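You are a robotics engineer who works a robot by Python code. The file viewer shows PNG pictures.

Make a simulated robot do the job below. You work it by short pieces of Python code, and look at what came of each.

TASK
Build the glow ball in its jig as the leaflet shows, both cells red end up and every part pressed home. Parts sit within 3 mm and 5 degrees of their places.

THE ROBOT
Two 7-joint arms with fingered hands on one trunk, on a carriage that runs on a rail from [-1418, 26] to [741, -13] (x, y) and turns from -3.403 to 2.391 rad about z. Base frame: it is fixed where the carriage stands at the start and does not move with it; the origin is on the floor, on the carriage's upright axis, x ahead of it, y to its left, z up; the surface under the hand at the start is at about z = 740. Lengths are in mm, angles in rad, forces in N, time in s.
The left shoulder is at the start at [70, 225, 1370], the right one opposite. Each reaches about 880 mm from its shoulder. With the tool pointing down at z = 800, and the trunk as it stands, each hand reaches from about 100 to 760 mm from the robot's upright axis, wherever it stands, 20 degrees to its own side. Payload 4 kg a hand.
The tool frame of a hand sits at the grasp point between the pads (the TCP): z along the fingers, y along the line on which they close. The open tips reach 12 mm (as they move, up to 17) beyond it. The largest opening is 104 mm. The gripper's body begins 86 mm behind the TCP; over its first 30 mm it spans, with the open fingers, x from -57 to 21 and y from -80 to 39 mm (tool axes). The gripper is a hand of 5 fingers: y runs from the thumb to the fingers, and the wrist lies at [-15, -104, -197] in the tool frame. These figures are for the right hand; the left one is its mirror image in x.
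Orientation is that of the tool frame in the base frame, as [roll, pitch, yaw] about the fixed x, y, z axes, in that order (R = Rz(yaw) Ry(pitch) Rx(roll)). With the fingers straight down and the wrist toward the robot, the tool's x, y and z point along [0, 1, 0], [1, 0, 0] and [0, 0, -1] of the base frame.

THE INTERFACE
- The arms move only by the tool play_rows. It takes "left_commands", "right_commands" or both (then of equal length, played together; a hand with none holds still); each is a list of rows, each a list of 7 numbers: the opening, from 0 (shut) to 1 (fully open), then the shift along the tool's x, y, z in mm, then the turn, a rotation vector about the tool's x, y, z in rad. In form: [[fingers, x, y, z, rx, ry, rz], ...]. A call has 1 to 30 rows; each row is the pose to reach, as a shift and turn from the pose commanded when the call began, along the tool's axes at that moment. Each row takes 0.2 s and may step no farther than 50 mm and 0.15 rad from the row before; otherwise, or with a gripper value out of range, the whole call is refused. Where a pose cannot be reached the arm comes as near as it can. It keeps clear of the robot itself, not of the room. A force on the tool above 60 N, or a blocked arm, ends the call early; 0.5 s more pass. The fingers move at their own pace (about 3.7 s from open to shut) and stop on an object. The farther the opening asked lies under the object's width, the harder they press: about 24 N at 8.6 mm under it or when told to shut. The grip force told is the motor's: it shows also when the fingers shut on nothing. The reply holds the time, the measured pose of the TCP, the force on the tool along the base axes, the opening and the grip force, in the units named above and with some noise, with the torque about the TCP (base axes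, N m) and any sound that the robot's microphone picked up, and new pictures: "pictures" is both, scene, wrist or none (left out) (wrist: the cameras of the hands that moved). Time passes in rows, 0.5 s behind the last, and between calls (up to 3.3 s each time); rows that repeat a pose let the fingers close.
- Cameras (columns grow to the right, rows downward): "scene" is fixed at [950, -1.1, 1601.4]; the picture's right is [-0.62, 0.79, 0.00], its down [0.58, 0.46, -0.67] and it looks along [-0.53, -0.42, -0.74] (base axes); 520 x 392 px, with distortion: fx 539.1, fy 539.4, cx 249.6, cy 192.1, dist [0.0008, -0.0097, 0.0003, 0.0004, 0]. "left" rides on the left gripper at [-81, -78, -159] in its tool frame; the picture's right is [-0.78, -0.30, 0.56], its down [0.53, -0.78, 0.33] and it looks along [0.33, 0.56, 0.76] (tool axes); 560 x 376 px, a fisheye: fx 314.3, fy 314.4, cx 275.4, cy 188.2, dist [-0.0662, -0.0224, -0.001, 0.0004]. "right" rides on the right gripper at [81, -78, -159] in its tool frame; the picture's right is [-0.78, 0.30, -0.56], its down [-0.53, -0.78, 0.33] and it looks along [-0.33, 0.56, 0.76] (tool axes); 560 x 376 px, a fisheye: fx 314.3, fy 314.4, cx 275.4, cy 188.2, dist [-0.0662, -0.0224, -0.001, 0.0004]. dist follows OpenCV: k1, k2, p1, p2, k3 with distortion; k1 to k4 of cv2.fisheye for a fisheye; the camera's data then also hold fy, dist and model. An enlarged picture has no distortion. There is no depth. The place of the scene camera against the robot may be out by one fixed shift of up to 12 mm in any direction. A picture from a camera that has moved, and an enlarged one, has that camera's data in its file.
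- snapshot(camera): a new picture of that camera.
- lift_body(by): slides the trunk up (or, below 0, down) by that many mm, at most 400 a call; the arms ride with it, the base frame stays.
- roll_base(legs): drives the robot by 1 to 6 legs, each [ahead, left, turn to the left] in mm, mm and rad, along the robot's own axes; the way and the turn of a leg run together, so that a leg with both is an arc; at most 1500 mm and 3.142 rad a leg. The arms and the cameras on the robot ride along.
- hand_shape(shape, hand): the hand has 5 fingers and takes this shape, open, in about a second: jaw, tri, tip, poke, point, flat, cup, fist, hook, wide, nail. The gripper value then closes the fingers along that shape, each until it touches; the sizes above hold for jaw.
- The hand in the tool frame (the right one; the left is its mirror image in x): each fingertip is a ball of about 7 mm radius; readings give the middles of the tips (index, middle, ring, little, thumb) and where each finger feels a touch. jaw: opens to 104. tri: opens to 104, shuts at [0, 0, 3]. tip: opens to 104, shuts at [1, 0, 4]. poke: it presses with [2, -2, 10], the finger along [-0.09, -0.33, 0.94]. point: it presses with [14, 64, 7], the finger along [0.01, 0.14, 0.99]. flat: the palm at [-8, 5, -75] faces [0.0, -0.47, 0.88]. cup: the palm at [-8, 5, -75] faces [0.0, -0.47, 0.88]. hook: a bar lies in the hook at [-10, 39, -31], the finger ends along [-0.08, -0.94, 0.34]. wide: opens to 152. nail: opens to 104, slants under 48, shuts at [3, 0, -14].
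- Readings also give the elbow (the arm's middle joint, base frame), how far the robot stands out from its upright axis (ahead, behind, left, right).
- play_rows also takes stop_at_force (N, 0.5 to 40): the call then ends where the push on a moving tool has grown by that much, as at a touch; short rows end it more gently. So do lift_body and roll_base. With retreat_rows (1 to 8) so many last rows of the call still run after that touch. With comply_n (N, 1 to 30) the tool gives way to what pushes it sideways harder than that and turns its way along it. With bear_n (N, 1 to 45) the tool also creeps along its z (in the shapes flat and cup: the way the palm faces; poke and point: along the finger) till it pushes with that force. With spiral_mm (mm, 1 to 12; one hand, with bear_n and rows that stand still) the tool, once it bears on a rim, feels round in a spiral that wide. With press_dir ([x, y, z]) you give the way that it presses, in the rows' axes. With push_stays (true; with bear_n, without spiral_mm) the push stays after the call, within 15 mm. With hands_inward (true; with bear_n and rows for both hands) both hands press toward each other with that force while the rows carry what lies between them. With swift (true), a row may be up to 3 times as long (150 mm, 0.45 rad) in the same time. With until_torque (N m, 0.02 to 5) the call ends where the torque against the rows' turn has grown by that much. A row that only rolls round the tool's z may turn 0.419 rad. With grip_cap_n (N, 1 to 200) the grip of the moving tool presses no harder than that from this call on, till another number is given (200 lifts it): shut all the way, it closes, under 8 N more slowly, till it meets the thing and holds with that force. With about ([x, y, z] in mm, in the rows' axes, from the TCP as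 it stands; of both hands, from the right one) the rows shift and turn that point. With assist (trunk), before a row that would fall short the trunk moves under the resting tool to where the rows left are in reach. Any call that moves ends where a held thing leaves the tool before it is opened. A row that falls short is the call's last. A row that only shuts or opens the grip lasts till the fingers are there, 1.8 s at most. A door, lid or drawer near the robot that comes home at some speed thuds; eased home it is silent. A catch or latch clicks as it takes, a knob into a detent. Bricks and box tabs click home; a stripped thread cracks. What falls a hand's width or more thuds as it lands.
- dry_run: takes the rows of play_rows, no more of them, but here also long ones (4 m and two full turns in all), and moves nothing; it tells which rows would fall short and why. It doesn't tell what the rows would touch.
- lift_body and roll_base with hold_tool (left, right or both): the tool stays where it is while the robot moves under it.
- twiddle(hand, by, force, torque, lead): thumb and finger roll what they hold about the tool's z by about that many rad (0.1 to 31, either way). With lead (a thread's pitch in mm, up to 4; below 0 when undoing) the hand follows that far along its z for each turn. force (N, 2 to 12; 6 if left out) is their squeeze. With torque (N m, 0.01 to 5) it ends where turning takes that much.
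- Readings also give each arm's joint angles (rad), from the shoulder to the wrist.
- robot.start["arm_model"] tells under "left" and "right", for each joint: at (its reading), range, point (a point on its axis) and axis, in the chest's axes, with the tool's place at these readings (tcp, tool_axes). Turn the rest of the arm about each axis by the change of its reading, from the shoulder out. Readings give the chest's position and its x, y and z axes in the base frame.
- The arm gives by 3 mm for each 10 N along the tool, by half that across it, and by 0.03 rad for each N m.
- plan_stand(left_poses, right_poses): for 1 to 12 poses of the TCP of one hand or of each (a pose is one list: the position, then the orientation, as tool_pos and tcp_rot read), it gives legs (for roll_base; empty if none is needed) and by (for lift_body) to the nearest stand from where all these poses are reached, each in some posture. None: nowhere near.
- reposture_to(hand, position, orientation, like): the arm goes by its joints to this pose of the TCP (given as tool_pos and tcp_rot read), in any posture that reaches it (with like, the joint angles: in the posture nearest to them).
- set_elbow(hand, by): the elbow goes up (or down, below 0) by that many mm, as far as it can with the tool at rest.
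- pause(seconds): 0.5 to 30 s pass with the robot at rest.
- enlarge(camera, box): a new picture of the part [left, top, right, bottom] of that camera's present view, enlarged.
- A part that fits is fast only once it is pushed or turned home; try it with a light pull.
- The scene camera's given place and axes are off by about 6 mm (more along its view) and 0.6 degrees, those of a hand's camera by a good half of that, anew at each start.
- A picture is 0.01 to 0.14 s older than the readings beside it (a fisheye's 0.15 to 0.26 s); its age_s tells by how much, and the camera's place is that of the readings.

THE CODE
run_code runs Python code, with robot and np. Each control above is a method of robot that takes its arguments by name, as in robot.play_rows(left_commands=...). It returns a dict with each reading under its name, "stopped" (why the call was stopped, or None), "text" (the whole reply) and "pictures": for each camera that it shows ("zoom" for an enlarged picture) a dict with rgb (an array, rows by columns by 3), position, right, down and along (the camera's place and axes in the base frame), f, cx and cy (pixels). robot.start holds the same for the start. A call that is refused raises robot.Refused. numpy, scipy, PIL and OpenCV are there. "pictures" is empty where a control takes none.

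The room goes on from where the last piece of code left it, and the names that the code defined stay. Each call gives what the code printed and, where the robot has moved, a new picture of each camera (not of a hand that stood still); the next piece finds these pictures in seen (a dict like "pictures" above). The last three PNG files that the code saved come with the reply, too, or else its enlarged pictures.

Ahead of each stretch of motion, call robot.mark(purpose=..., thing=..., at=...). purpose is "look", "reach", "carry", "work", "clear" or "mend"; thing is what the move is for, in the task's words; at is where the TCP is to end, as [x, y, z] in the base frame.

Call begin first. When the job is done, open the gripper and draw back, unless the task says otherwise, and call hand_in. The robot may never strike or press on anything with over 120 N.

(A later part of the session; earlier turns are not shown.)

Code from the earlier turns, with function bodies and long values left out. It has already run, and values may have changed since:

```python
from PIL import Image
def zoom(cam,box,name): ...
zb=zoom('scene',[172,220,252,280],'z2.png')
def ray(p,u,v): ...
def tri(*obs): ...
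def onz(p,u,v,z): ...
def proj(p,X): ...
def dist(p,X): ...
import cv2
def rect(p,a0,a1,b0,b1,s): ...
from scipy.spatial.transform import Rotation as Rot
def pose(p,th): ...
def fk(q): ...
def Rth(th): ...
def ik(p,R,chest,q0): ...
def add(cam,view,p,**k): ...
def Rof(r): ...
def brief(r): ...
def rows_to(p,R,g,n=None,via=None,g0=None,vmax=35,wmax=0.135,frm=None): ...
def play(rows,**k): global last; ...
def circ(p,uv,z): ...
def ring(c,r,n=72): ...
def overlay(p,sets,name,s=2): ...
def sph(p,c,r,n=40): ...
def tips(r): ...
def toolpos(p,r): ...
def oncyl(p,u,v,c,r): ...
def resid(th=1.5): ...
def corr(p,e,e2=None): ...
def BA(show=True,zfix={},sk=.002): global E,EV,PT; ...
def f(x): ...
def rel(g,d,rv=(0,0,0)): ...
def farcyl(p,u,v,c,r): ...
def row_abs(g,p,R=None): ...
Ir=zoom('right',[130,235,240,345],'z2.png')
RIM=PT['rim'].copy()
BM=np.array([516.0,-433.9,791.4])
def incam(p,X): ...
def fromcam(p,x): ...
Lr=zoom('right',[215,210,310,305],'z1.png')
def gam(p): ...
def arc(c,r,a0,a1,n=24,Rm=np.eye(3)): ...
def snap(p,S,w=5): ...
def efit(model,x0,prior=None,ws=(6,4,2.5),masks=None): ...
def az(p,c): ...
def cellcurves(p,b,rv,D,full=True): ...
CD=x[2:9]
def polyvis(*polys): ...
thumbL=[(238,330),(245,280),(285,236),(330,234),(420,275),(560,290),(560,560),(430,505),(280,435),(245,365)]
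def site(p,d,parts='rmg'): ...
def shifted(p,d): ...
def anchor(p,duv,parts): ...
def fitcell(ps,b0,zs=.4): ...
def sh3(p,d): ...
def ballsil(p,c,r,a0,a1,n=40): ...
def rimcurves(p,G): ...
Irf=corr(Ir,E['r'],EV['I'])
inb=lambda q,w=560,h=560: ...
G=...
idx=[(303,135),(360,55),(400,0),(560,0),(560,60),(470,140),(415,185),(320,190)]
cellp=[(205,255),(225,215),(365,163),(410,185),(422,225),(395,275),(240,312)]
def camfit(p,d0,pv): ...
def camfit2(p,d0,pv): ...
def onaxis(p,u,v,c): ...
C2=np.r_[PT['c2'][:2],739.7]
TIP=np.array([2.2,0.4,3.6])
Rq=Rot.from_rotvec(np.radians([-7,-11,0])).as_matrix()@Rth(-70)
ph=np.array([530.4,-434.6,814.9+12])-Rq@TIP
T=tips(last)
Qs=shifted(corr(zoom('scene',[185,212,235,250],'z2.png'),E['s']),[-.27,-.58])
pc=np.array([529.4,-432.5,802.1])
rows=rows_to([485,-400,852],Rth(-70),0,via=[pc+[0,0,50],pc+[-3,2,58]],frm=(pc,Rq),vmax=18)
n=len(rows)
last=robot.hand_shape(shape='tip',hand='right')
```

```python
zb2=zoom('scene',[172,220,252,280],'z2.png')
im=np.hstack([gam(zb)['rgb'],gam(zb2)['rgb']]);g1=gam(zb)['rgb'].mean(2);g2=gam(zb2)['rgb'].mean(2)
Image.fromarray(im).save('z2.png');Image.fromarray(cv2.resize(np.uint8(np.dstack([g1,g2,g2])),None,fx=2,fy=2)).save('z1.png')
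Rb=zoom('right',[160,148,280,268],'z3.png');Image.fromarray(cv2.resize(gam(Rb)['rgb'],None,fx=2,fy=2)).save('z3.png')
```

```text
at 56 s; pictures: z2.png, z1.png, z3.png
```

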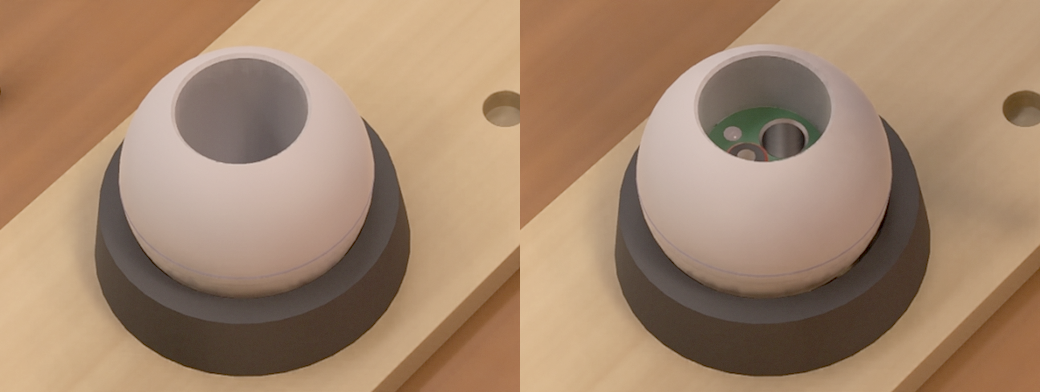

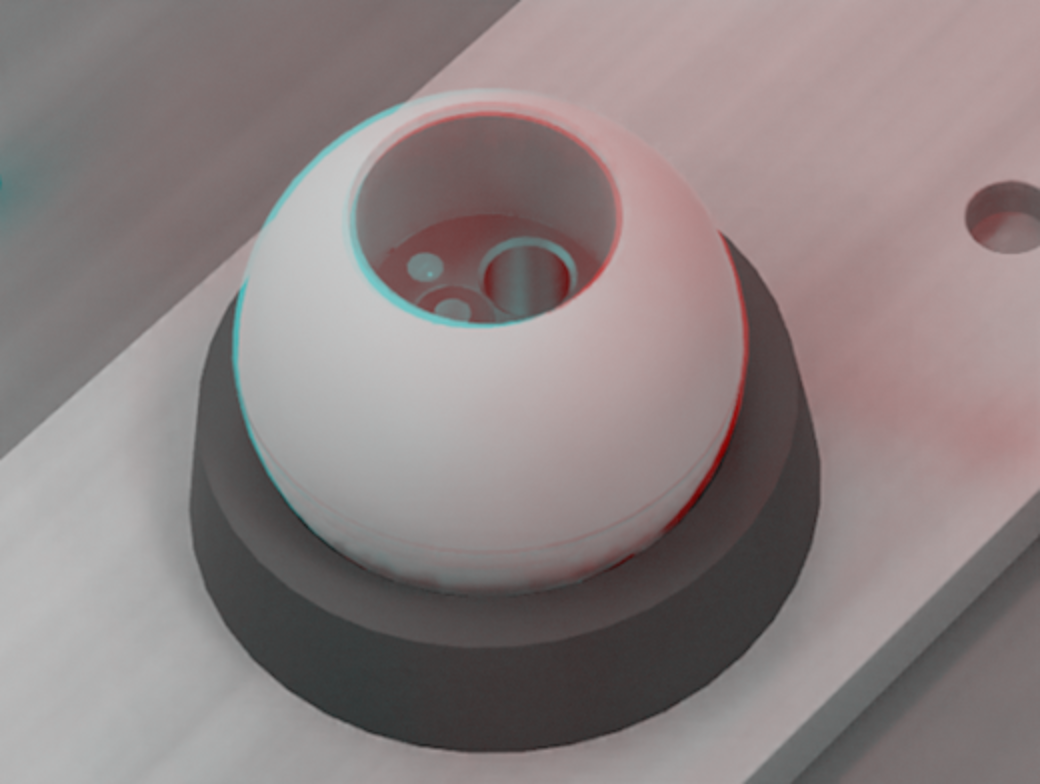

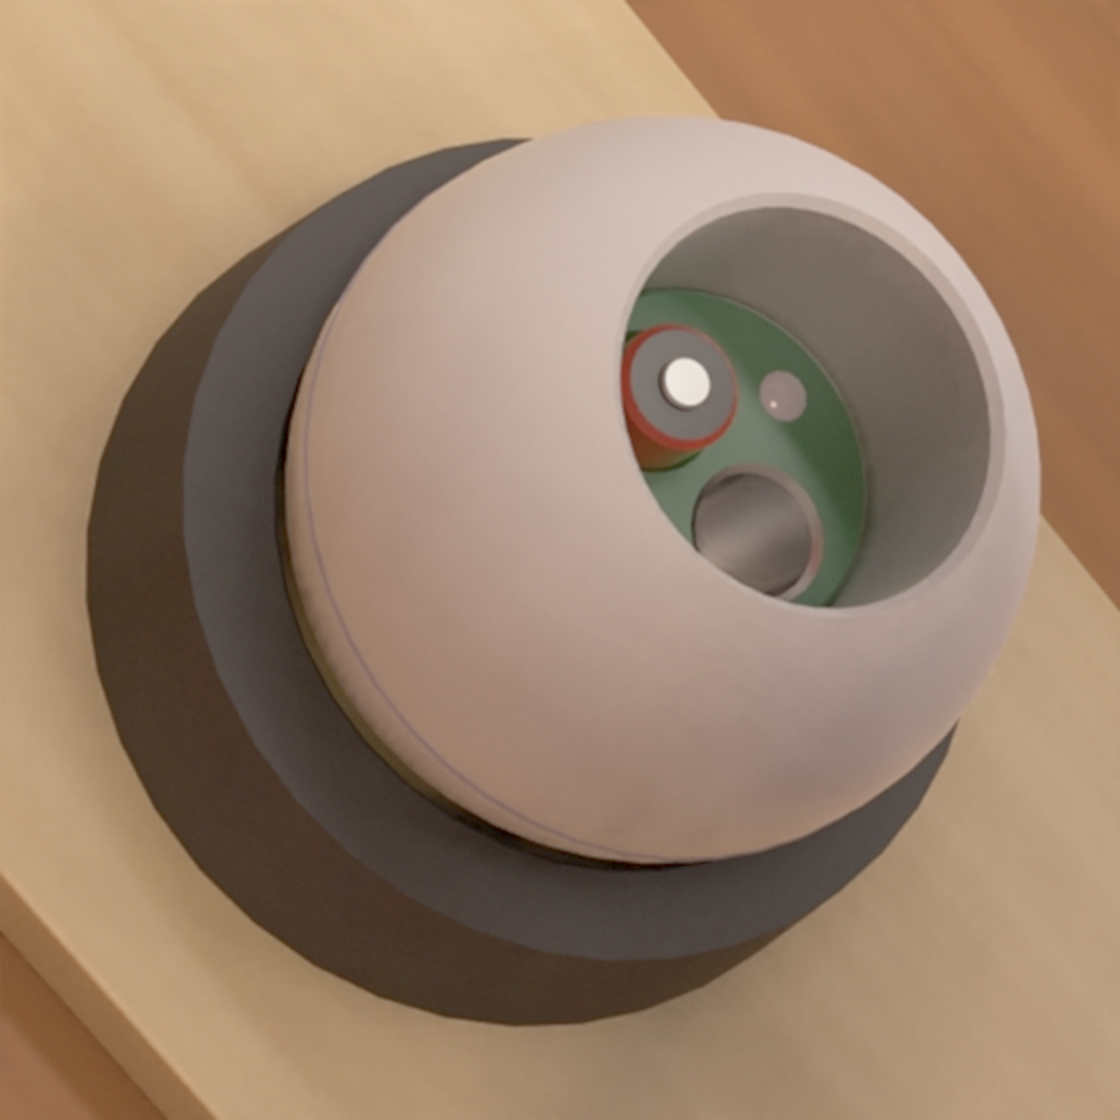

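```python
BC0=RIM-[0,0,G[4]]
def jigcurves(p,J):
    a=az(p,RIM);return [arc([J[0],J[1],J[2]],J[3],a-85,a+85,50),arc([J[0],J[1],751.7],J[4],a-85,a+85,50)]
print(circ(Irf,[(88,320),(300,532),(130,445),(125,185),(200,506)],751.7))
for z in (772,775,778):print(circ(Irf,[(136,300),(340,503),(175,425),(180,165),(250,487)],z))
Image.fromarray(cv2.resize(gam(Ir)['rgb'],None,fx=2,fy=2)).save('z1.png')
def ballT(x):
    Rm=Rot.from_rotvec(x[3:6]).as_matrix();return (lambda X:BC0+x[:3]+(np.asarray(X)-BC0)@Rm.T),Rm
def ballcurves(p,x,parts='oism'):
    Tf,Rm=ballT(x);a=az(p,RIM);o=[]
    if 'o' in parts:o.append(Tf(arc(RIM,G[0],a-180,a+180,70)))
    if 'i' in parts:o.append(Tf(arc(RIM-[0,0,G[2]],G[1],a+80,a+280,50)))
    if 's' in parts:o.append(ballsil(p,BC0+x[:3],G[3],110,430,90))
    if 'm' in parts:o.append(Tf(arc(BM,7.12,a+80,a+280,30)))
    return o
zbc=shifted(corr(zb,E['s']),[-.27,-.58]);zb2c=shifted(corr(zb2,E['s']),[-.27,-.58])
x0,e,n=efit(lambda x:[(zbc,S) for S in ballcurves(zbc,x,'ois')],np.zeros(6),prior=lambda x:[x[2]*30,x[5]*1000],ws=(3,2,2));print('before',x0[:3].round(2),np.degrees(x0[3:]).round(2),e,n)
x1,e,n=efit(lambda x:[(zb2c,S) for S in ballcurves(zb2c,x,'ois')],[.5,-.6,0,-.02,-.05,0],prior=lambda x:[x[2]*30,x[5]*1000],ws=(3,2,2));print('now',x1[:3].round(2),np.degrees(x1[3:]).round(2),e,n)
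overlay(gam(zb2c),ballcurves(zb2c,x1),'z2.png')
```

```text
(array([ 524.59, -435.01,  751.7 ]), np.float64(46.45), np.float64(0.42))
(array([ 526.38, -433.49,  772.  ]), np.float64(39.82), np.float64(0.25))
(array([ 527.06, -432.68,  775.  ]), np.float64(39.32), np.float64(0.24))
(array([ 527.75, -431.88,  778.  ]), np.float64(38.82), np.float64(0.24))
before [ 0.13  0.07 -0.  ] [ 0.12 -0.16 -0.  ] 0.25 187
now [ 0.07 -0.94 -0.  ] [-2.16 -2.28 -0.  ] 0.25 196
at 56 s; pictures: z1.png, z2.png
```

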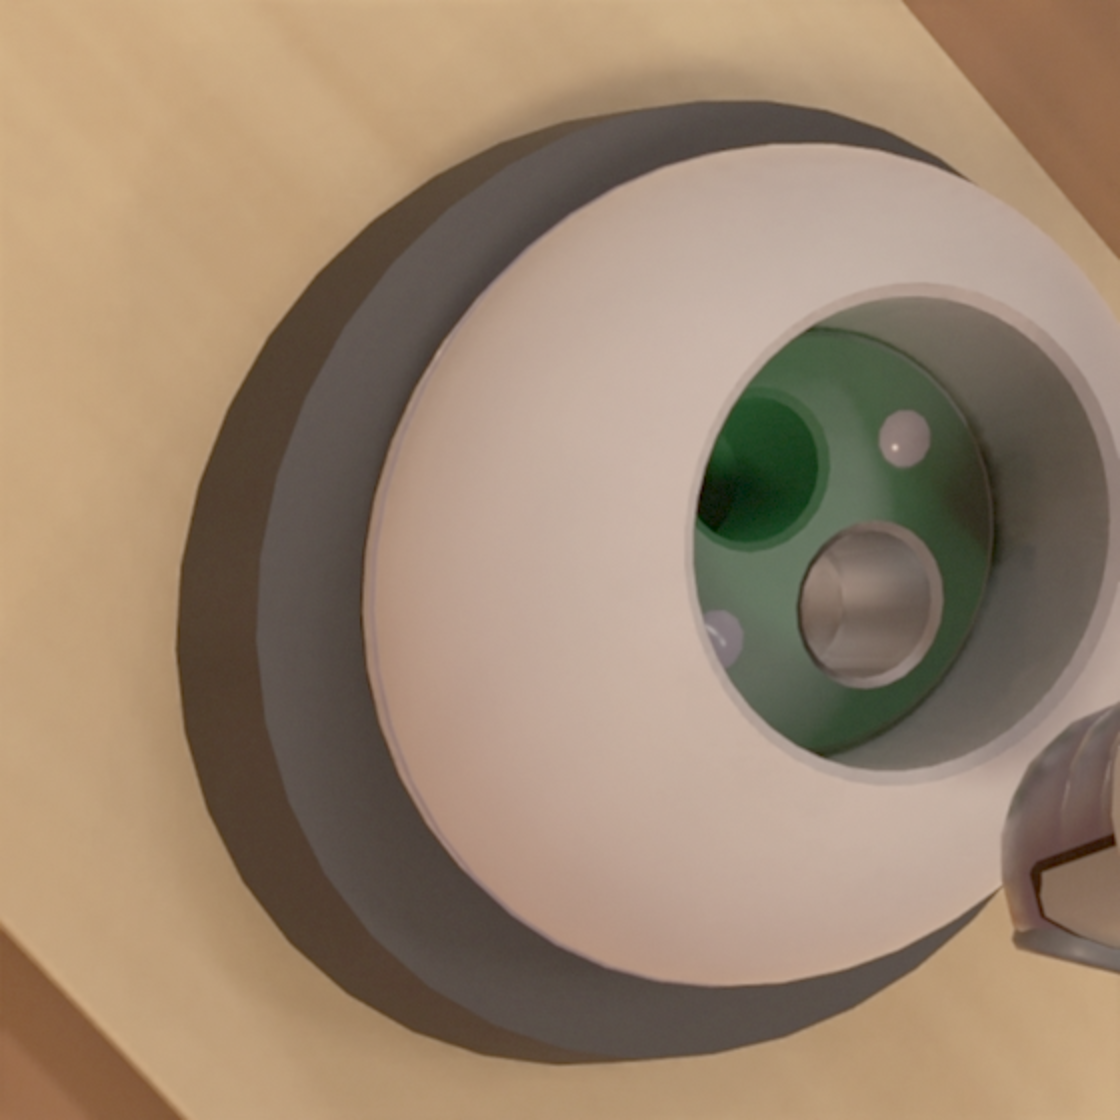

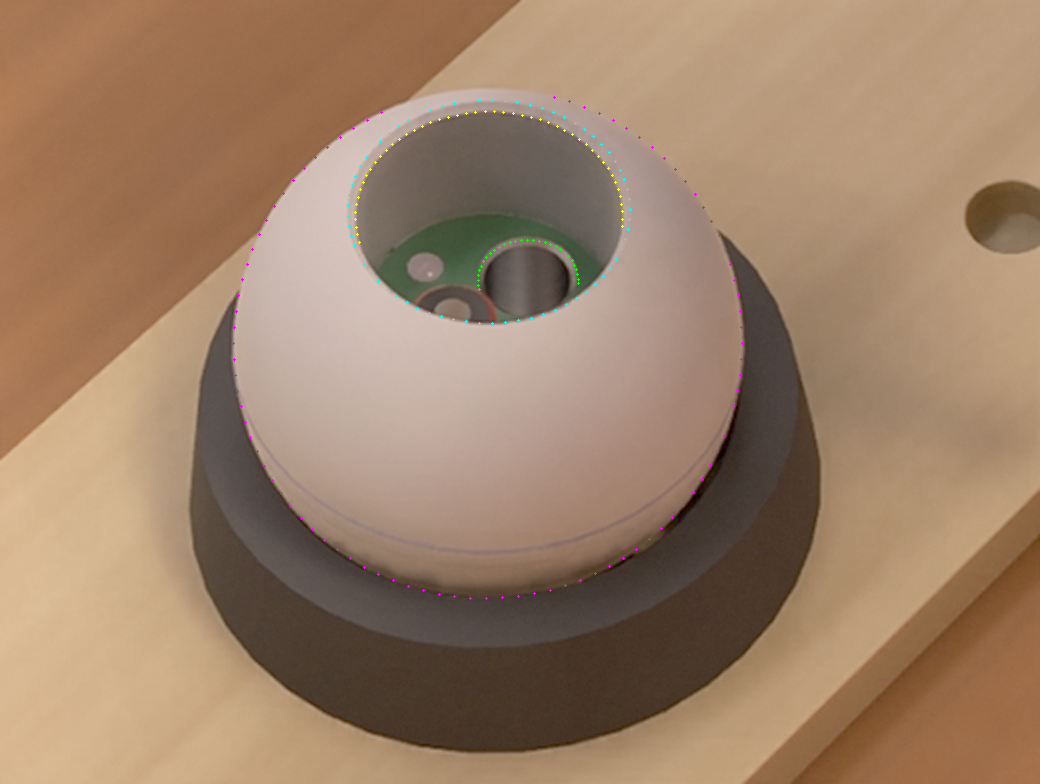

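```python
def ballnow(name='z3.png',x0=np.zeros(6),pv=None):
    p=shifted(corr(zoom('scene',[172,220,252,280],name),E['s']),[-.14,-.51]);best=None
    if pv: p['vis']=pv
    for s in (np.zeros(6),x1,x0):
        x,e,n=efit(lambda x:[(p,S) for S in ballcurves(p,x,'ois')],s,prior=lambda x:[x[2]*30,x[5]*1000],ws=(4,2,2))
        if best is None or n>best[2]:best=(x,e,n)
    x,e,n=best;print('ball',x[:3].round(2),np.degrees(x[3:]).round(2),e,n);overlay(gam(p),ballcurves(p,x),name,1.5);return x,p
Rc=Rth(-70);pg=np.r_[C2[:2],768.6]+Rc@[0.3,0.3,0]
robot.mark(purpose='reach',thing='second cell',at=pg.tolist())
r=play(rows_to(pg,Rc,0.24,n=15,via=[[420,-350,852],pg+[0,0,50]]))
last=robot.pause(seconds=0.5);print(last['right_tool_pos'],pg)
Jr2=zoom('right',[230,205,310,285],'z1.png');Jf2=corr(Jr2,E['r']);Js2=corr(zoom('scene',[260,218,310,256],'z2.png'),E['s'])
T=tips(last);print(T.round(1))
overlay(Js2,[ring(C2+[0,0,28.5],6.2,30),ring(C2,5.6,30),np.vstack([sph(Js2,T[i],7) for i in(0,4)])],'z2.png')
xb,pb=ballnow()
```

```text
stopped: None
clock: 59.0
right_tool_pos: [412.6, -342.5, 769.4]
right_tcp_rot: [3.137, 0.003, 0.347]
right_contact_force: [0.3, -0.6, 1.0]
right_torque: [-0.02, 0.01, -0.04]
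right_opening: 24.9
right_gripper_force: 0.0
right_shape: tip
right_fingertips: [[-1.2, 18.0, 4.3], [-9.0, -4.0, -47.3], [-25.2, -7.2, -54.8], [-36.0, -8.9, -62.1], [-0.1, -19.8, 3.3]]
right_joint angles: [-0.735, 0.211, -0.047, 2.244, -0.524, -1.403, 1.475]
right_elbow: [49.1, -300.4, 1009.3]
right joints allow a turn about the tool's z of: [0.873, -2.094]
robot x, y, heading: [185.2, -0.7, 0.002]
chest position: [187.2, -4.3, 1270.9]
[412.4, -342.6, 769.5] [ 411.735745   -342.88154425  768.6       ]
[[ 417.4 -360.   765.3]
 [ 402.6 -341.6  816.8]
 [ 386.3 -344.1  824.3]
 [ 375.6 -346.1  831.7]
 [ 405.6 -324.   766.1]]
ball [-0.11 -1.02 -0.  ] [-2.11 -2.16 -0.  ] 0.25 198
at 60 s; pictures: scene, right, z1.png, z2.png, z3.png
```

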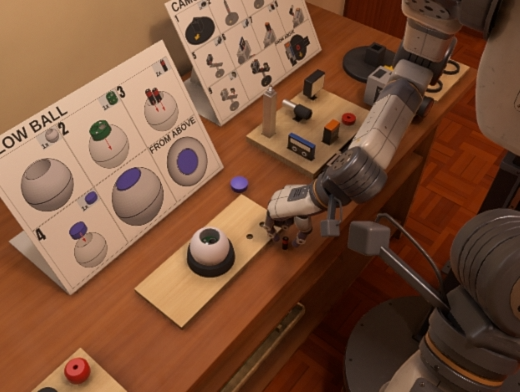

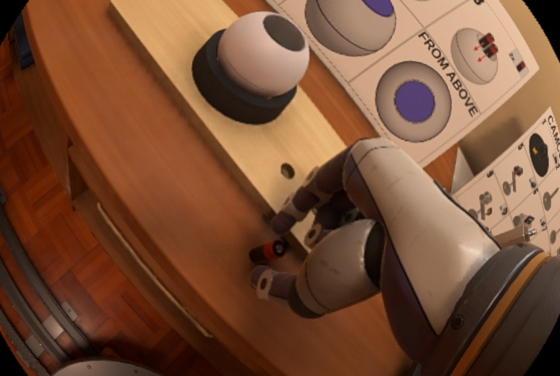

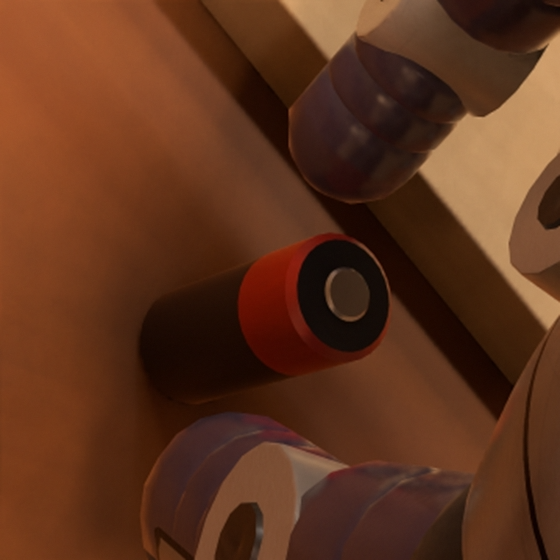

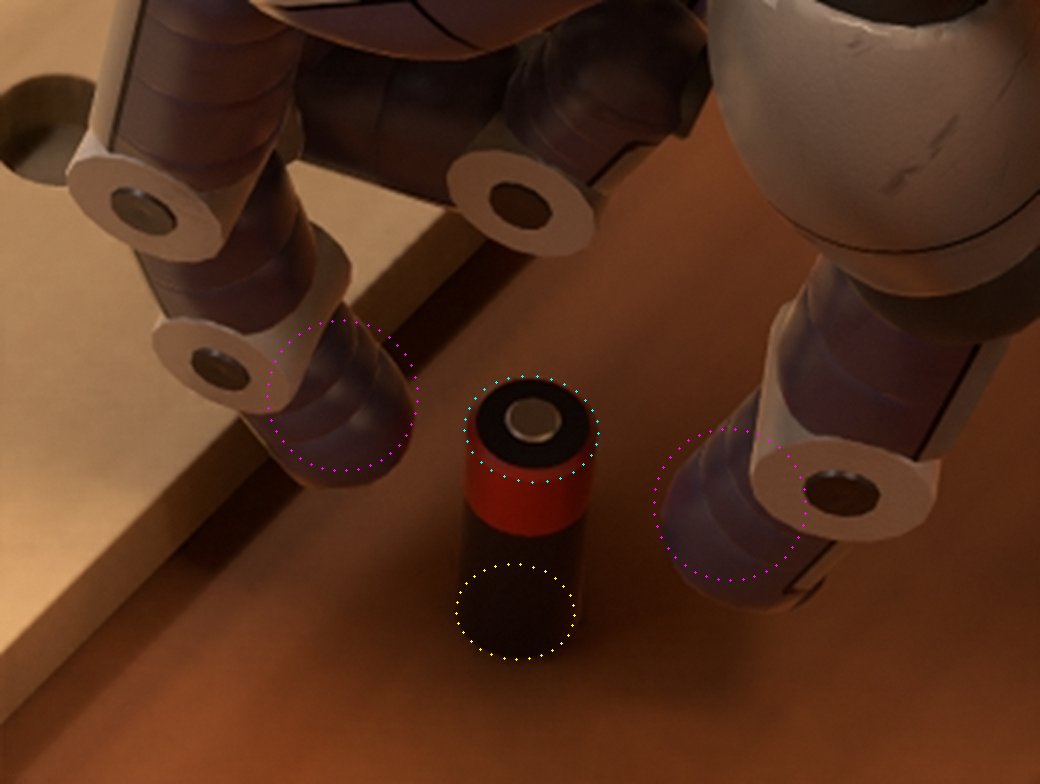

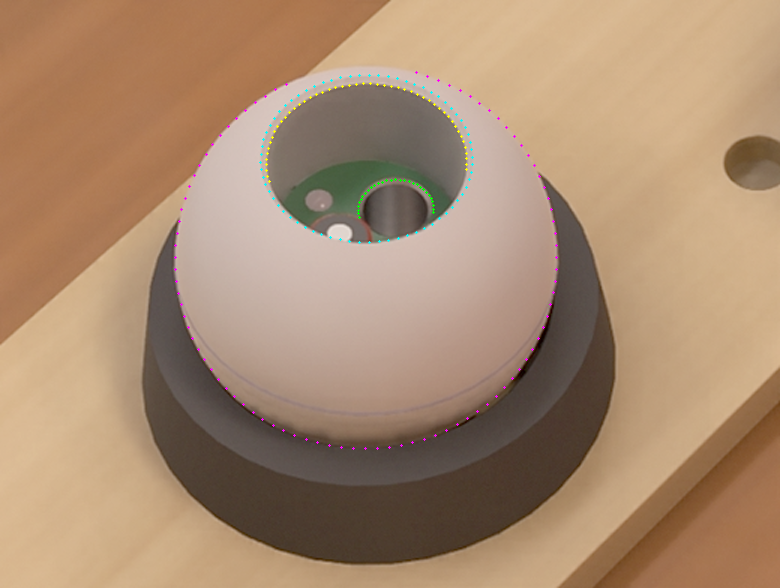

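```python
r=play([[0,0,0,0,0,0,0]]*4,grip_cap_n=7)
Kr2=zoom('right',[230,205,310,285],'z1.png');Kf2=corr(Kr2,E['r']);rK2=last
Tb=corr(zoom('right',[188,5,312,129],'z2.png'),E['r']);Image.fromarray(cv2.resize(gam(Tb)['rgb'],None,fx=2,fy=2)).save('z2.png')
Irf['vis']=inb
J,e,n=efit(lambda J:[(p,S) for p in (Irf,zbc) for S in jigcurves(p,J)],[524.5,-433.9,771.5,41.5,46.3],ws=(6,4,2));print('J',J.round(2),e,n)
overlay(gam(Tb),jigcurves(Tb,J)+ballcurves(Tb,xb,'ois'),'z2.png');overlay(gam(zbc),jigcurves(zbc,J),'z3.png')
```

```text
stopped: None
clock: 61.4
right_tool_pos: [412.4, -342.6, 769.5]
right_tcp_rot: [3.137, 0.003, 0.347]
right_contact_force: [0.0, -0.4, -0.8]
right_mean force: [-0.04, -0.13, 0.22]
right_torque: [0.02, 0.02, 0.02]
right_opening: 5.1
right_gripper_force: 6.6
right_shape: tip
right_fingertips: [[0.7, 9.1, 3.9], [-8.0, -2.8, -54.2], [-24.2, -6.6, -62.1], [-36.0, -7.8, -67.8], [0.2, -10.7, 2.5]]
right_touch: [[0.5, 5.0, 4.1], -, -, -, [-1.4, -6.0, 3.3]]
right_joint angles: [-0.735, 0.211, -0.047, 2.244, -0.524, -1.405, 1.475]
right_elbow: [49.1, -299.3, 1008.9]
right joints allow a turn about the tool's z of: [0.873, -2.094]
robot x, y, heading: [185.2, -0.7, 0.002]
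chest position: [187.2, -4.2, 1270.9]
J [ 524.74 -433.97  770.22   41.35   45.96] 0.46 158
at 61 s; pictures: scene, right, z1.png, z2.png, z3.png
```

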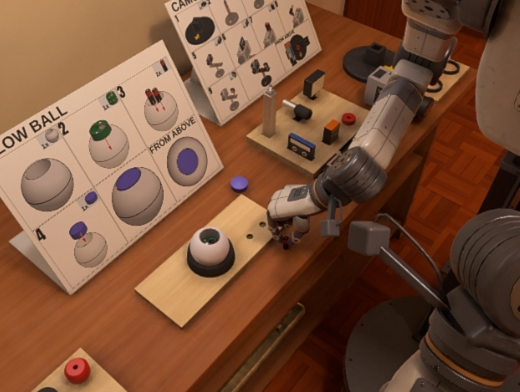

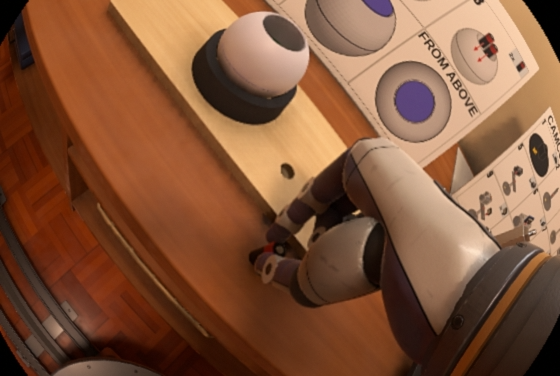

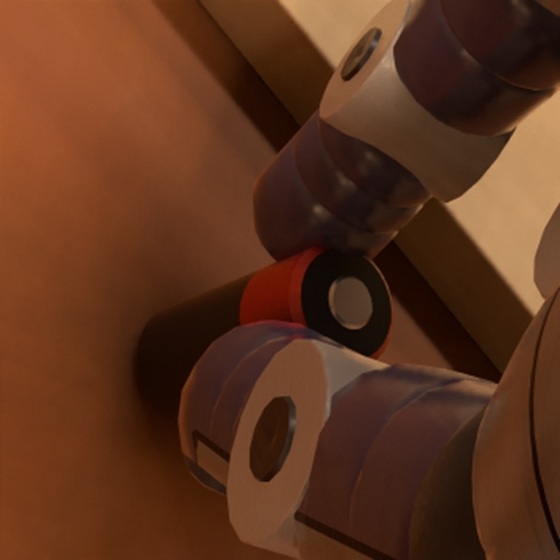

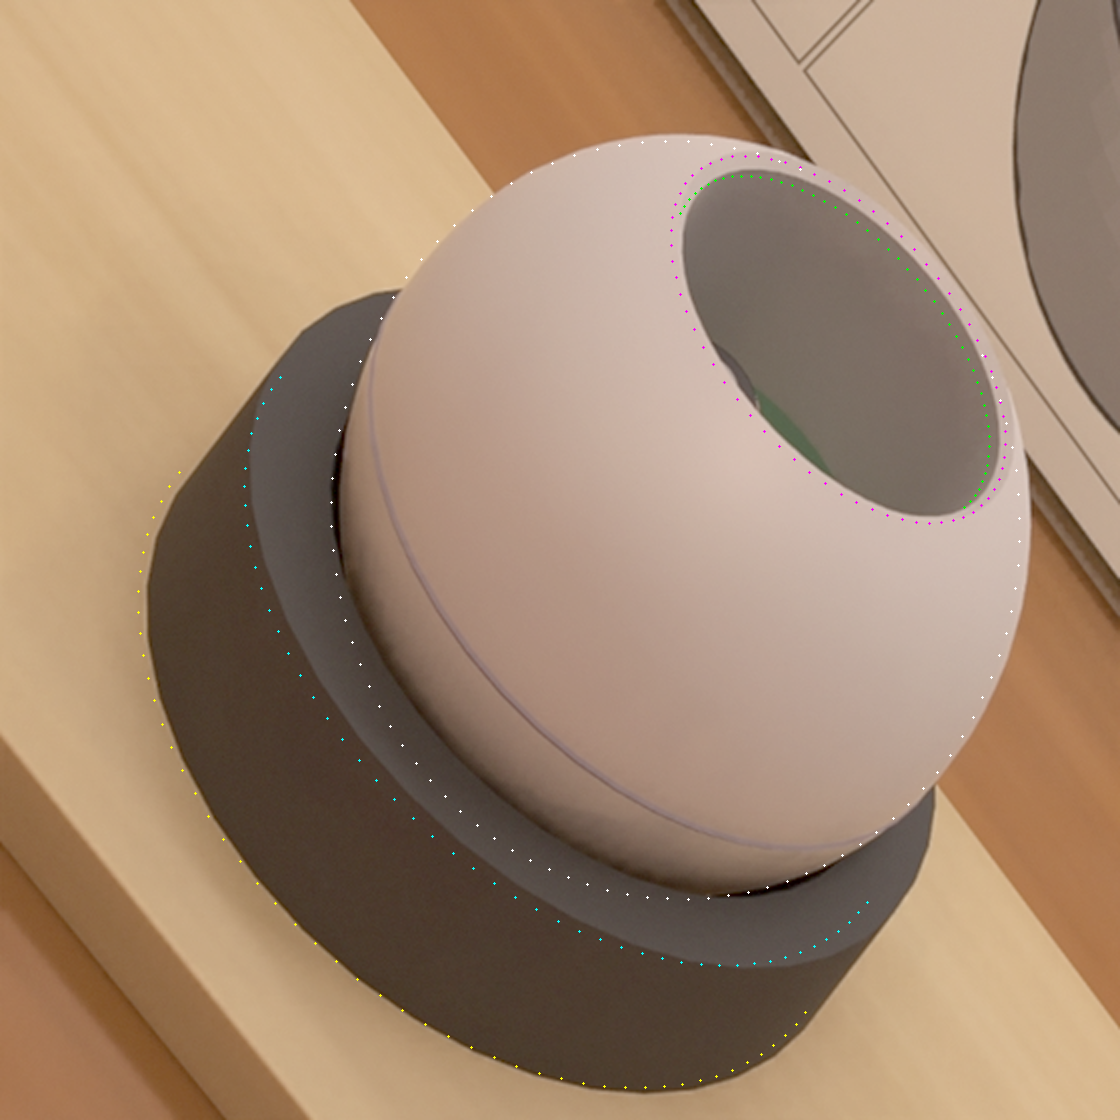

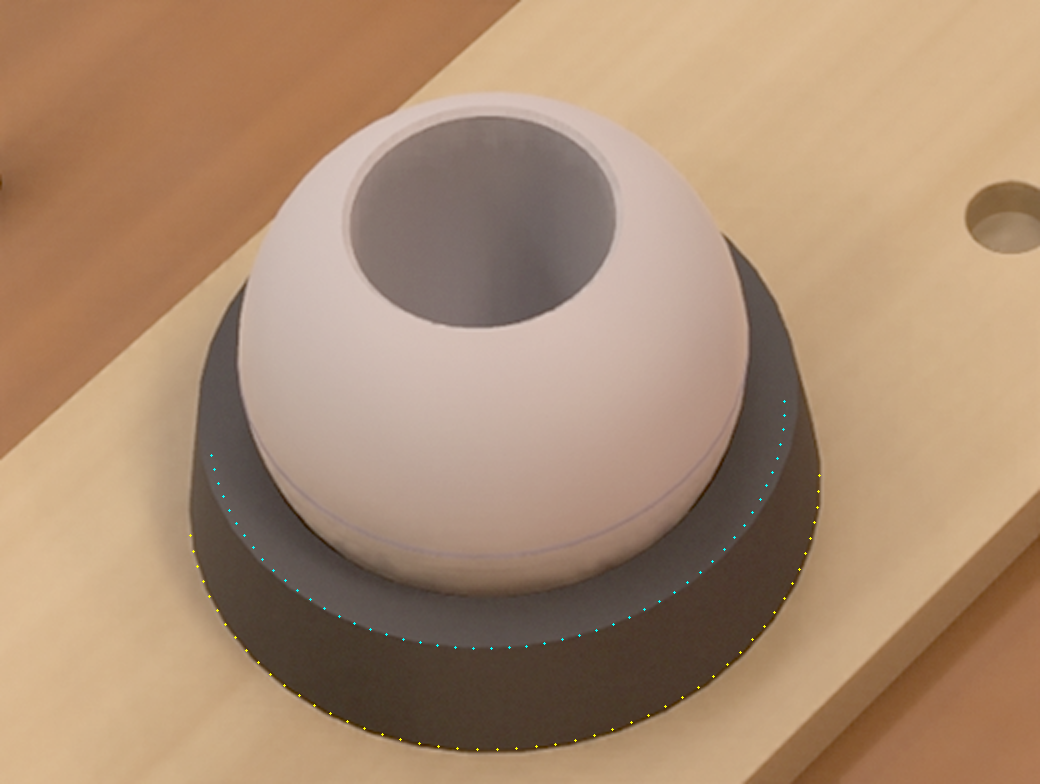

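```python
Tf,Rb_=ballT(xb);BM2=Tf(BM);print(BM2)
Ri=Rot.from_rotvec(np.radians([-2.6,-2.4,0])).as_matrix()@Rth(-78)
cell_t=np.array([-0.8,-0.7,28.9]);ph=np.r_[BM2[:2]+[0.3,0.3],RIM[2]-1]-Ri@cell_t;print(ph)
robot.mark(purpose='carry',thing='second cell',at=(ph-[0,0,15]).tolist())
p0=np.array(last['right_tool_pos'])
rows=rows_to(ph,Ri,0,via=[p0+[0,0,100],ph+[-30,25,25],ph+[0,0,45]],vmax=25)
R0=Rof(last);print(np.array([p0+R0@np.array(x[1:4])-[0,0,28.9] for x in rows]).round())
r=play(rows)
last=robot.pause(seconds=0.5);print(last['right_tool_pos'],ph)
Ur=zoom('right',[195,190,325,320],'z1.png');Uf=corr(Ur,E['r']);Us=shifted(corr(zoom('scene',[185,212,235,250],'z2.png'),E['s']),[-.14,-.51])
b0=np.array(last['right_tool_pos'])+Rof(last)@cell_t;print(b0)
overlay(gam(Uf),ballcurves(Uf,xb),'z1.png');overlay(gam(Us),ballcurves(Us,xb)+cellcurves(Us,b0,xb[3:5],CD),'z2.png')
```

```text
[ 515.66608375 -434.69660202  791.07244958]
[ 515.68304254 -433.60295373  843.68421704]
[[ 413. -343.  751.]
 [ 415. -345.  770.]
 [ 423. -352.  793.]
 [ 433. -361.  810.]
 [ 446. -372.  822.]
 [ 459. -384.  831.]
 [ 472. -396.  837.]
 [ 485. -407.  841.]
 [ 495. -416.  842.]
 [ 504. -424.  840.]
 [ 511. -429.  835.]
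 [ 514. -433.  827.]
 [ 516. -433.  819.]
 [ 516. -434.  815.]]
stopped: None
clock: 64.6
right_tool_pos: [516.0, -433.4, 841.2]
right_tcp_rot: [3.092, -0.029, 0.217]
right_contact_force: [0.8, 0.1, -0.4]
right_torque: [0.0, -0.04, -0.01]
right_opening: 4.4
right_gripper_force: 7.4
right_shape: tip
right_fingertips: [[0.7, 9.1, 3.9], [-7.4, -1.5, -59.0], [-24.5, -3.4, -67.1], [-37.0, -5.8, -71.6], [0.2, -10.7, 2.5]]
right_touch: [[0.2, 5.3, 4.0], -, -, -, [-1.9, -6.0, 2.8]]
right_joint angles: [-0.37, 0.319, 0.168, 2.208, -0.314, -1.669, 1.292]
right_elbow: [162.7, -338.1, 962.2]
right joints allow a turn about the tool's z of: [1.047, -1.571]
robot x, y, heading: [185.2, -0.7, 0.002]
chest position: [187.1, -4.4, 1270.7]
[516.0, -433.0, 841.1] [ 515.68304254 -433.60295373  843.68421704]
[ 516.19532016 -433.70805374  812.18978537]
at 65 s; pictures: scene, right, z1.png, z2.png
```

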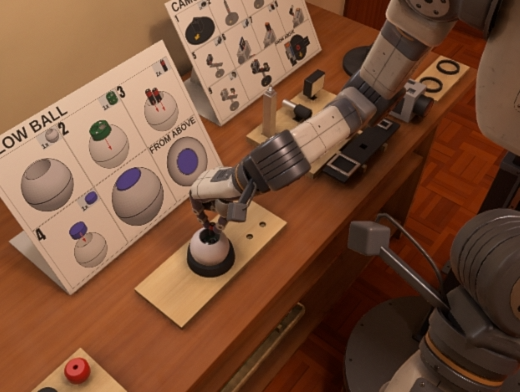

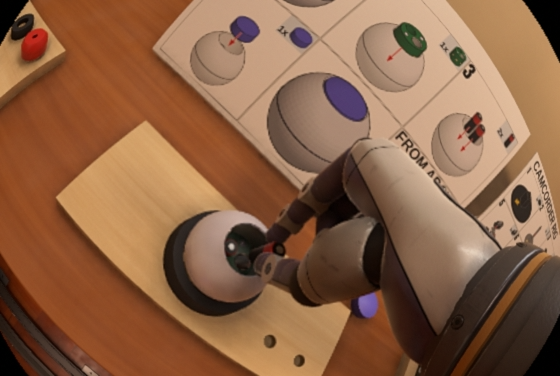

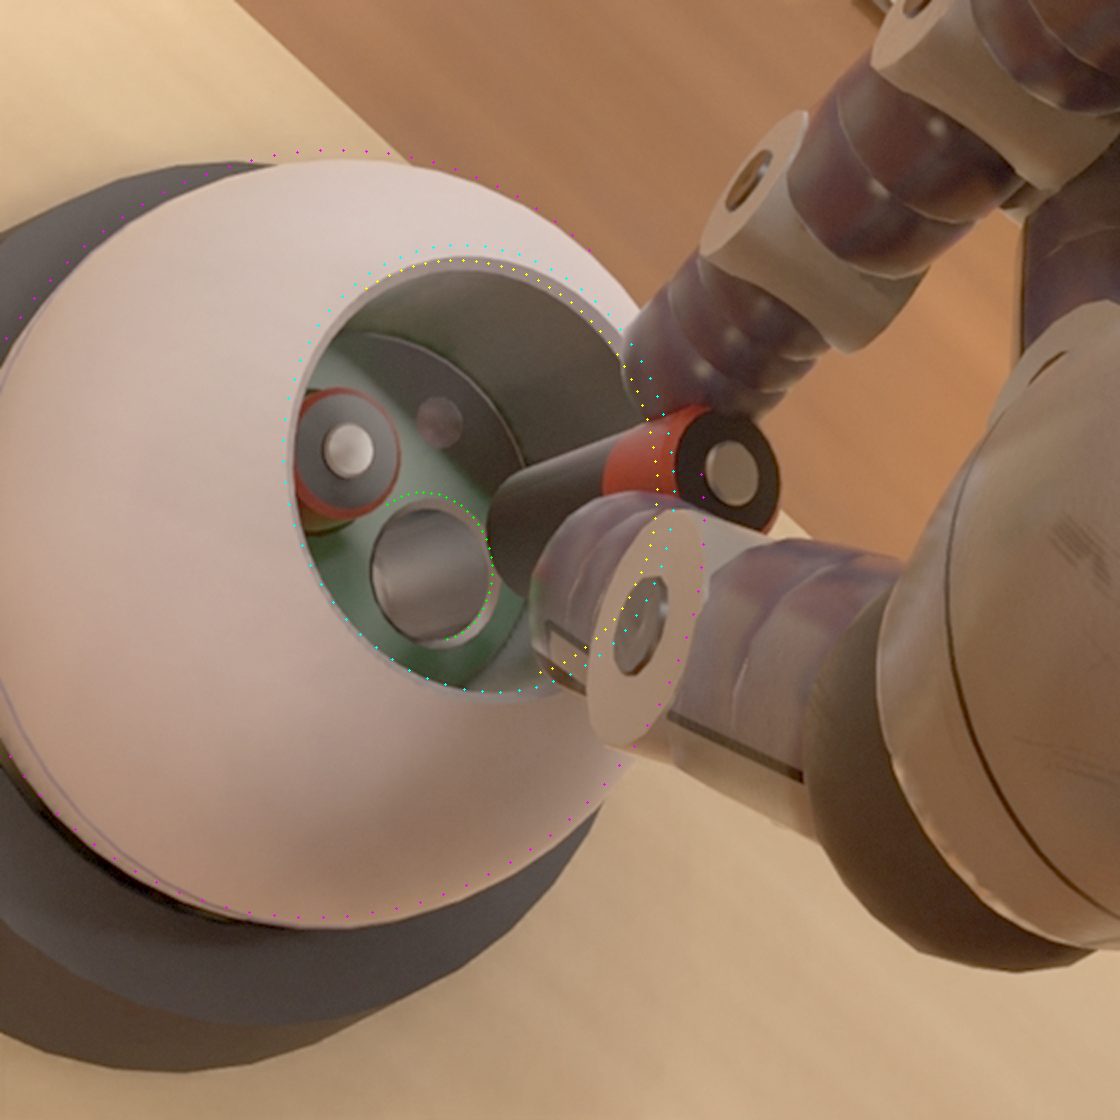

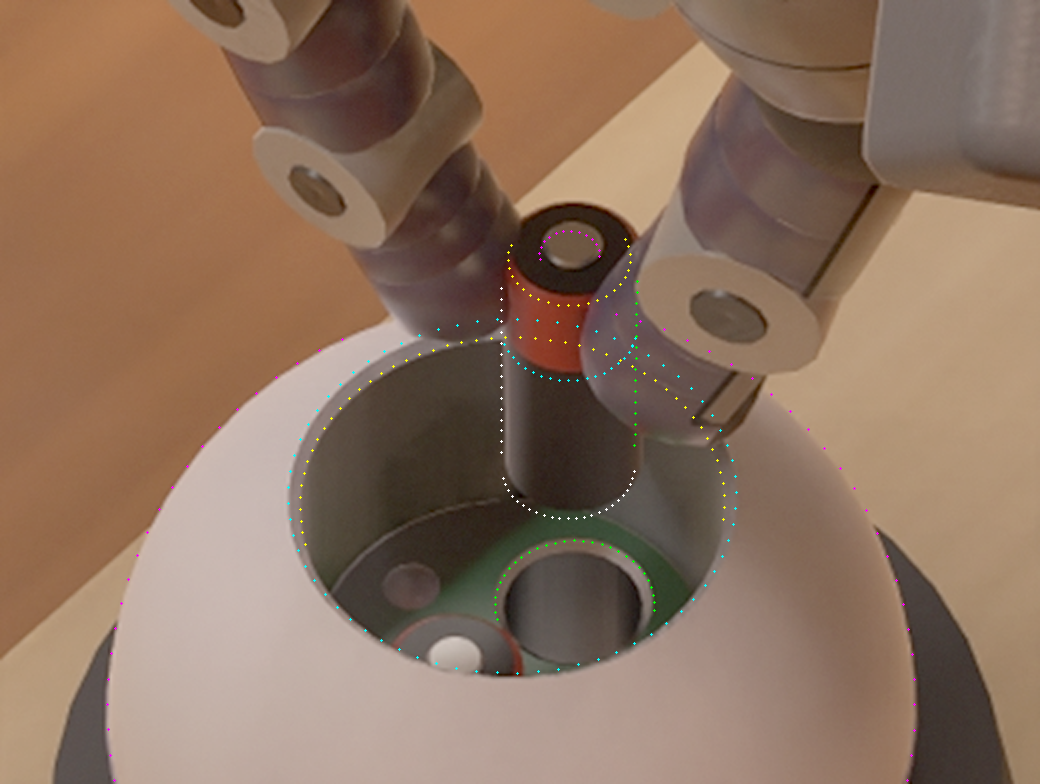

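```python
def remap_poly(P,src,dst): return [((u-src['cx'])/src['f']*dst['f']+dst['cx'],(v-src['cy'])/src['f']*dst['f']+dst['cy']) for u,v in P]
thU=remap_poly(thumbL,Lr,Ur);pvU=polyvis(thU,remap_poly(idx,Lr,Ur),remap_poly(cellp,Lr,Ur),[(380,260),(560,260),(560,490),(400,490)])
def camfit3(p,d0,pv,xb,parts='oism'):
    p=dict(p);p['vis']=lambda q:inb(q)&pv(q);best=None
    for dx in(-1,0,1):
        for dy in(-1,0,1):
            d,e,n=efit(lambda d:[(sh3(p,d),S) for S in ballcurves(sh3(p,d),xb,parts)],np.array(d0)+[dx*1.,dy*1.,0],ws=(4,2,2))
            if best is None or n>best[2]: best=(d,e,n)
    print('cam',best[0].round(2),best[1:]);return sh3(p,best[0])
Ua=camfit3(Uf,[1,0,0],pvU,xb)
def boreanchor(p):
    d,e,n=efit(lambda d:[(p,S+np.r_[d,0]) for S in ballcurves(p,xb,'m')],[0,0],ws=(2.5,2,2));print('bore off',d.round(2),e,n);return d
da=boreanchor(Ua);db=boreanchor(Us);Ua2=shifted(Ua,da);Ub=shifted(Us,db)
Ua2['vis']=polyvis(thU);Ub['vis']=polyvis([(285,170),(300,135),(350,60),(440,60),(410,190),(355,228),(305,215)],[(170,120),(230,60),(258,105),(250,170),(200,175)])
best=None
for dx in (-1,0,1):
  for dy in (-1,0,1):
    x,e,n=efit(lambda x:[(p,S) for p in (Ua2,Ub) for S in cellcurves(p,x[:3],x[3:5],CD)],[515.9+dx*.6,-433.8+dy*.6,813,*xb[3:5]],prior=lambda x:[(x[2]-812.8)/.3],ws=(5,3,2))
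    if best is None or n>best[2]:best=(x,e,n)
xU,e,n=best;print('cell',xU[:3].round(2),np.degrees(xU[3:]).round(2),e,n,'bore',BM2.round(2))
_=fitcell([Ua2],xU[:3],.05);_=fitcell([Ub],xU[:3],.05)
overlay(gam(Ua2),ballcurves(Ua2,xb)+cellcurves(Ua2,xU[:3],xU[3:],CD),'z1.png');overlay(gam(Ub),ballcurves(Ub,xb,'m')+cellcurves(Ub,xU[:3],xU[3:],CD),'z2.png',1.5)
print('first nub',tri((Ua2,175.5,224.5),(Ub,227.5,327.5)))
```

```text
cam [ 1.01 -0.3   0.1 ] (0.33, 136)
bore off [-0.07 -0.44] 0.06 25
bore off [-0.14 -0.3 ] 0.03 30
cell [ 515.63 -433.52  812.32] [-1.76 -2.56] 0.43 143 bore [ 515.67 -434.7   791.07]
cell [ 515.48 -433.25  812.32] tilt deg [-0.07 -1.52] 0.3 82
cell [ 515.61 -433.55  812.32] tilt deg [-1.66 -2.45] 0.14 98
first nub (array([ 531.5, -434. ,  800.1]), [0.0, 0.0])
at 65 s; pictures: z1.png, z2.png
```

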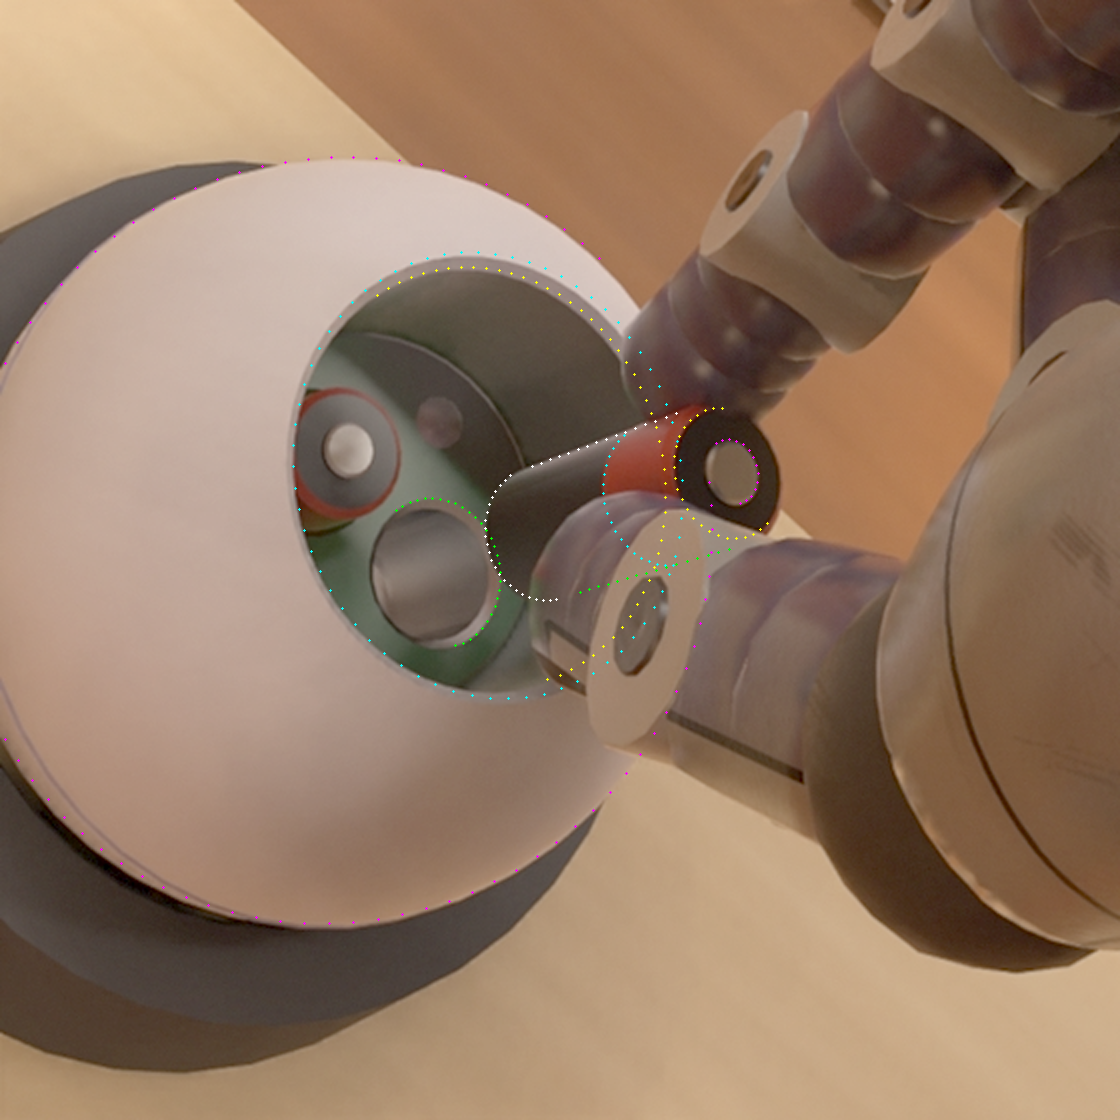

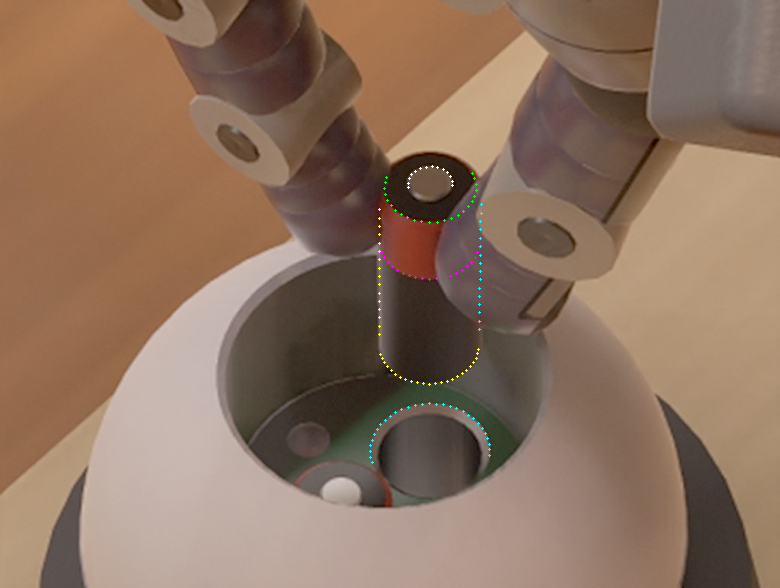

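```python
d=np.r_[(BM2-xU[:3])[:2],0];pU=np.array(last['right_tool_pos']);cellcam2=incam(Ua2,xU[:3])
rows=[rel(0,d*min(1,z/6)+[0,0,-z]) for z in (3,6.5,9.5,12,13.3)]
r=play(rows,stop_at_force=2.5)
last=robot.pause(seconds=0.5);dp=np.array(last['right_tool_pos'])-pU;print(last['right_tool_pos'],dp,last['right_mean force'])
Vr=zoom('right',[195,190,325,320],'z1.png');Vf=corr(Vr,E['r']);Vs=shifted(shifted(corr(zoom('scene',[185,212,235,250],'z2.png'),E['s']),[-.14,-.51]),db)
Va=shifted(camfit3(Vf,Ua['position']+dp-Vf['position'],pvU,xb,'ois'),da);bV=fromcam(Va,cellcam2);print('cell by hand cam',bV.round(2),BM2.round(2))
overlay(gam(Va),ballcurves(Va,xb)+cellcurves(Va,bV,xU[3:],CD),'z1.png');overlay(gam(Vs),ballcurves(Vs,xb)+cellcurves(Vs,bV,xU[3:],CD),'z2.png')
```

```text
stopped: None
clock: 66.4
right_tool_pos: [515.5, -435.0, 829.7]
right_tcp_rot: [3.092, -0.029, 0.217]
right_contact_force: [0.3, -1.1, -0.4]
right_torque: [0.0, -0.02, 0.01]
right_opening: 4.4
right_gripper_force: 7.0
right_shape: tip
right_fingertips: [[0.7, 9.1, 3.9], [-7.4, -1.5, -59.0], [-24.5, -3.4, -67.1], [-37.0, -5.8, -71.6], [0.2, -10.7, 2.5]]
right_touch: [[0.2, 4.1, 4.3], -, -, -, [-0.7, -6.0, 2.6]]
right_joint angles: [-0.38, 0.311, 0.162, 2.173, -0.321, -1.627, 1.306]
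right_elbow: [154.6, -334.9, 964.4]
right joints allow a turn about the tool's z of: [1.222, -1.571]
robot x, y, heading: [185.2, -0.7, 0.002]
chest position: [187.2, -4.3, 1270.7]
[515.4, -435.0, 829.8] [ -0.6  -2.  -11.3] [0.19, 0.04, 0.0]
cam [ 0.19 -1.44  0.13] (0.27, 117)
cell by hand cam [ 515.26 -435.19  799.21] [ 515.67 -434.7   791.07]
at 67 s; pictures: scene, right, z1.png, z2.png
```

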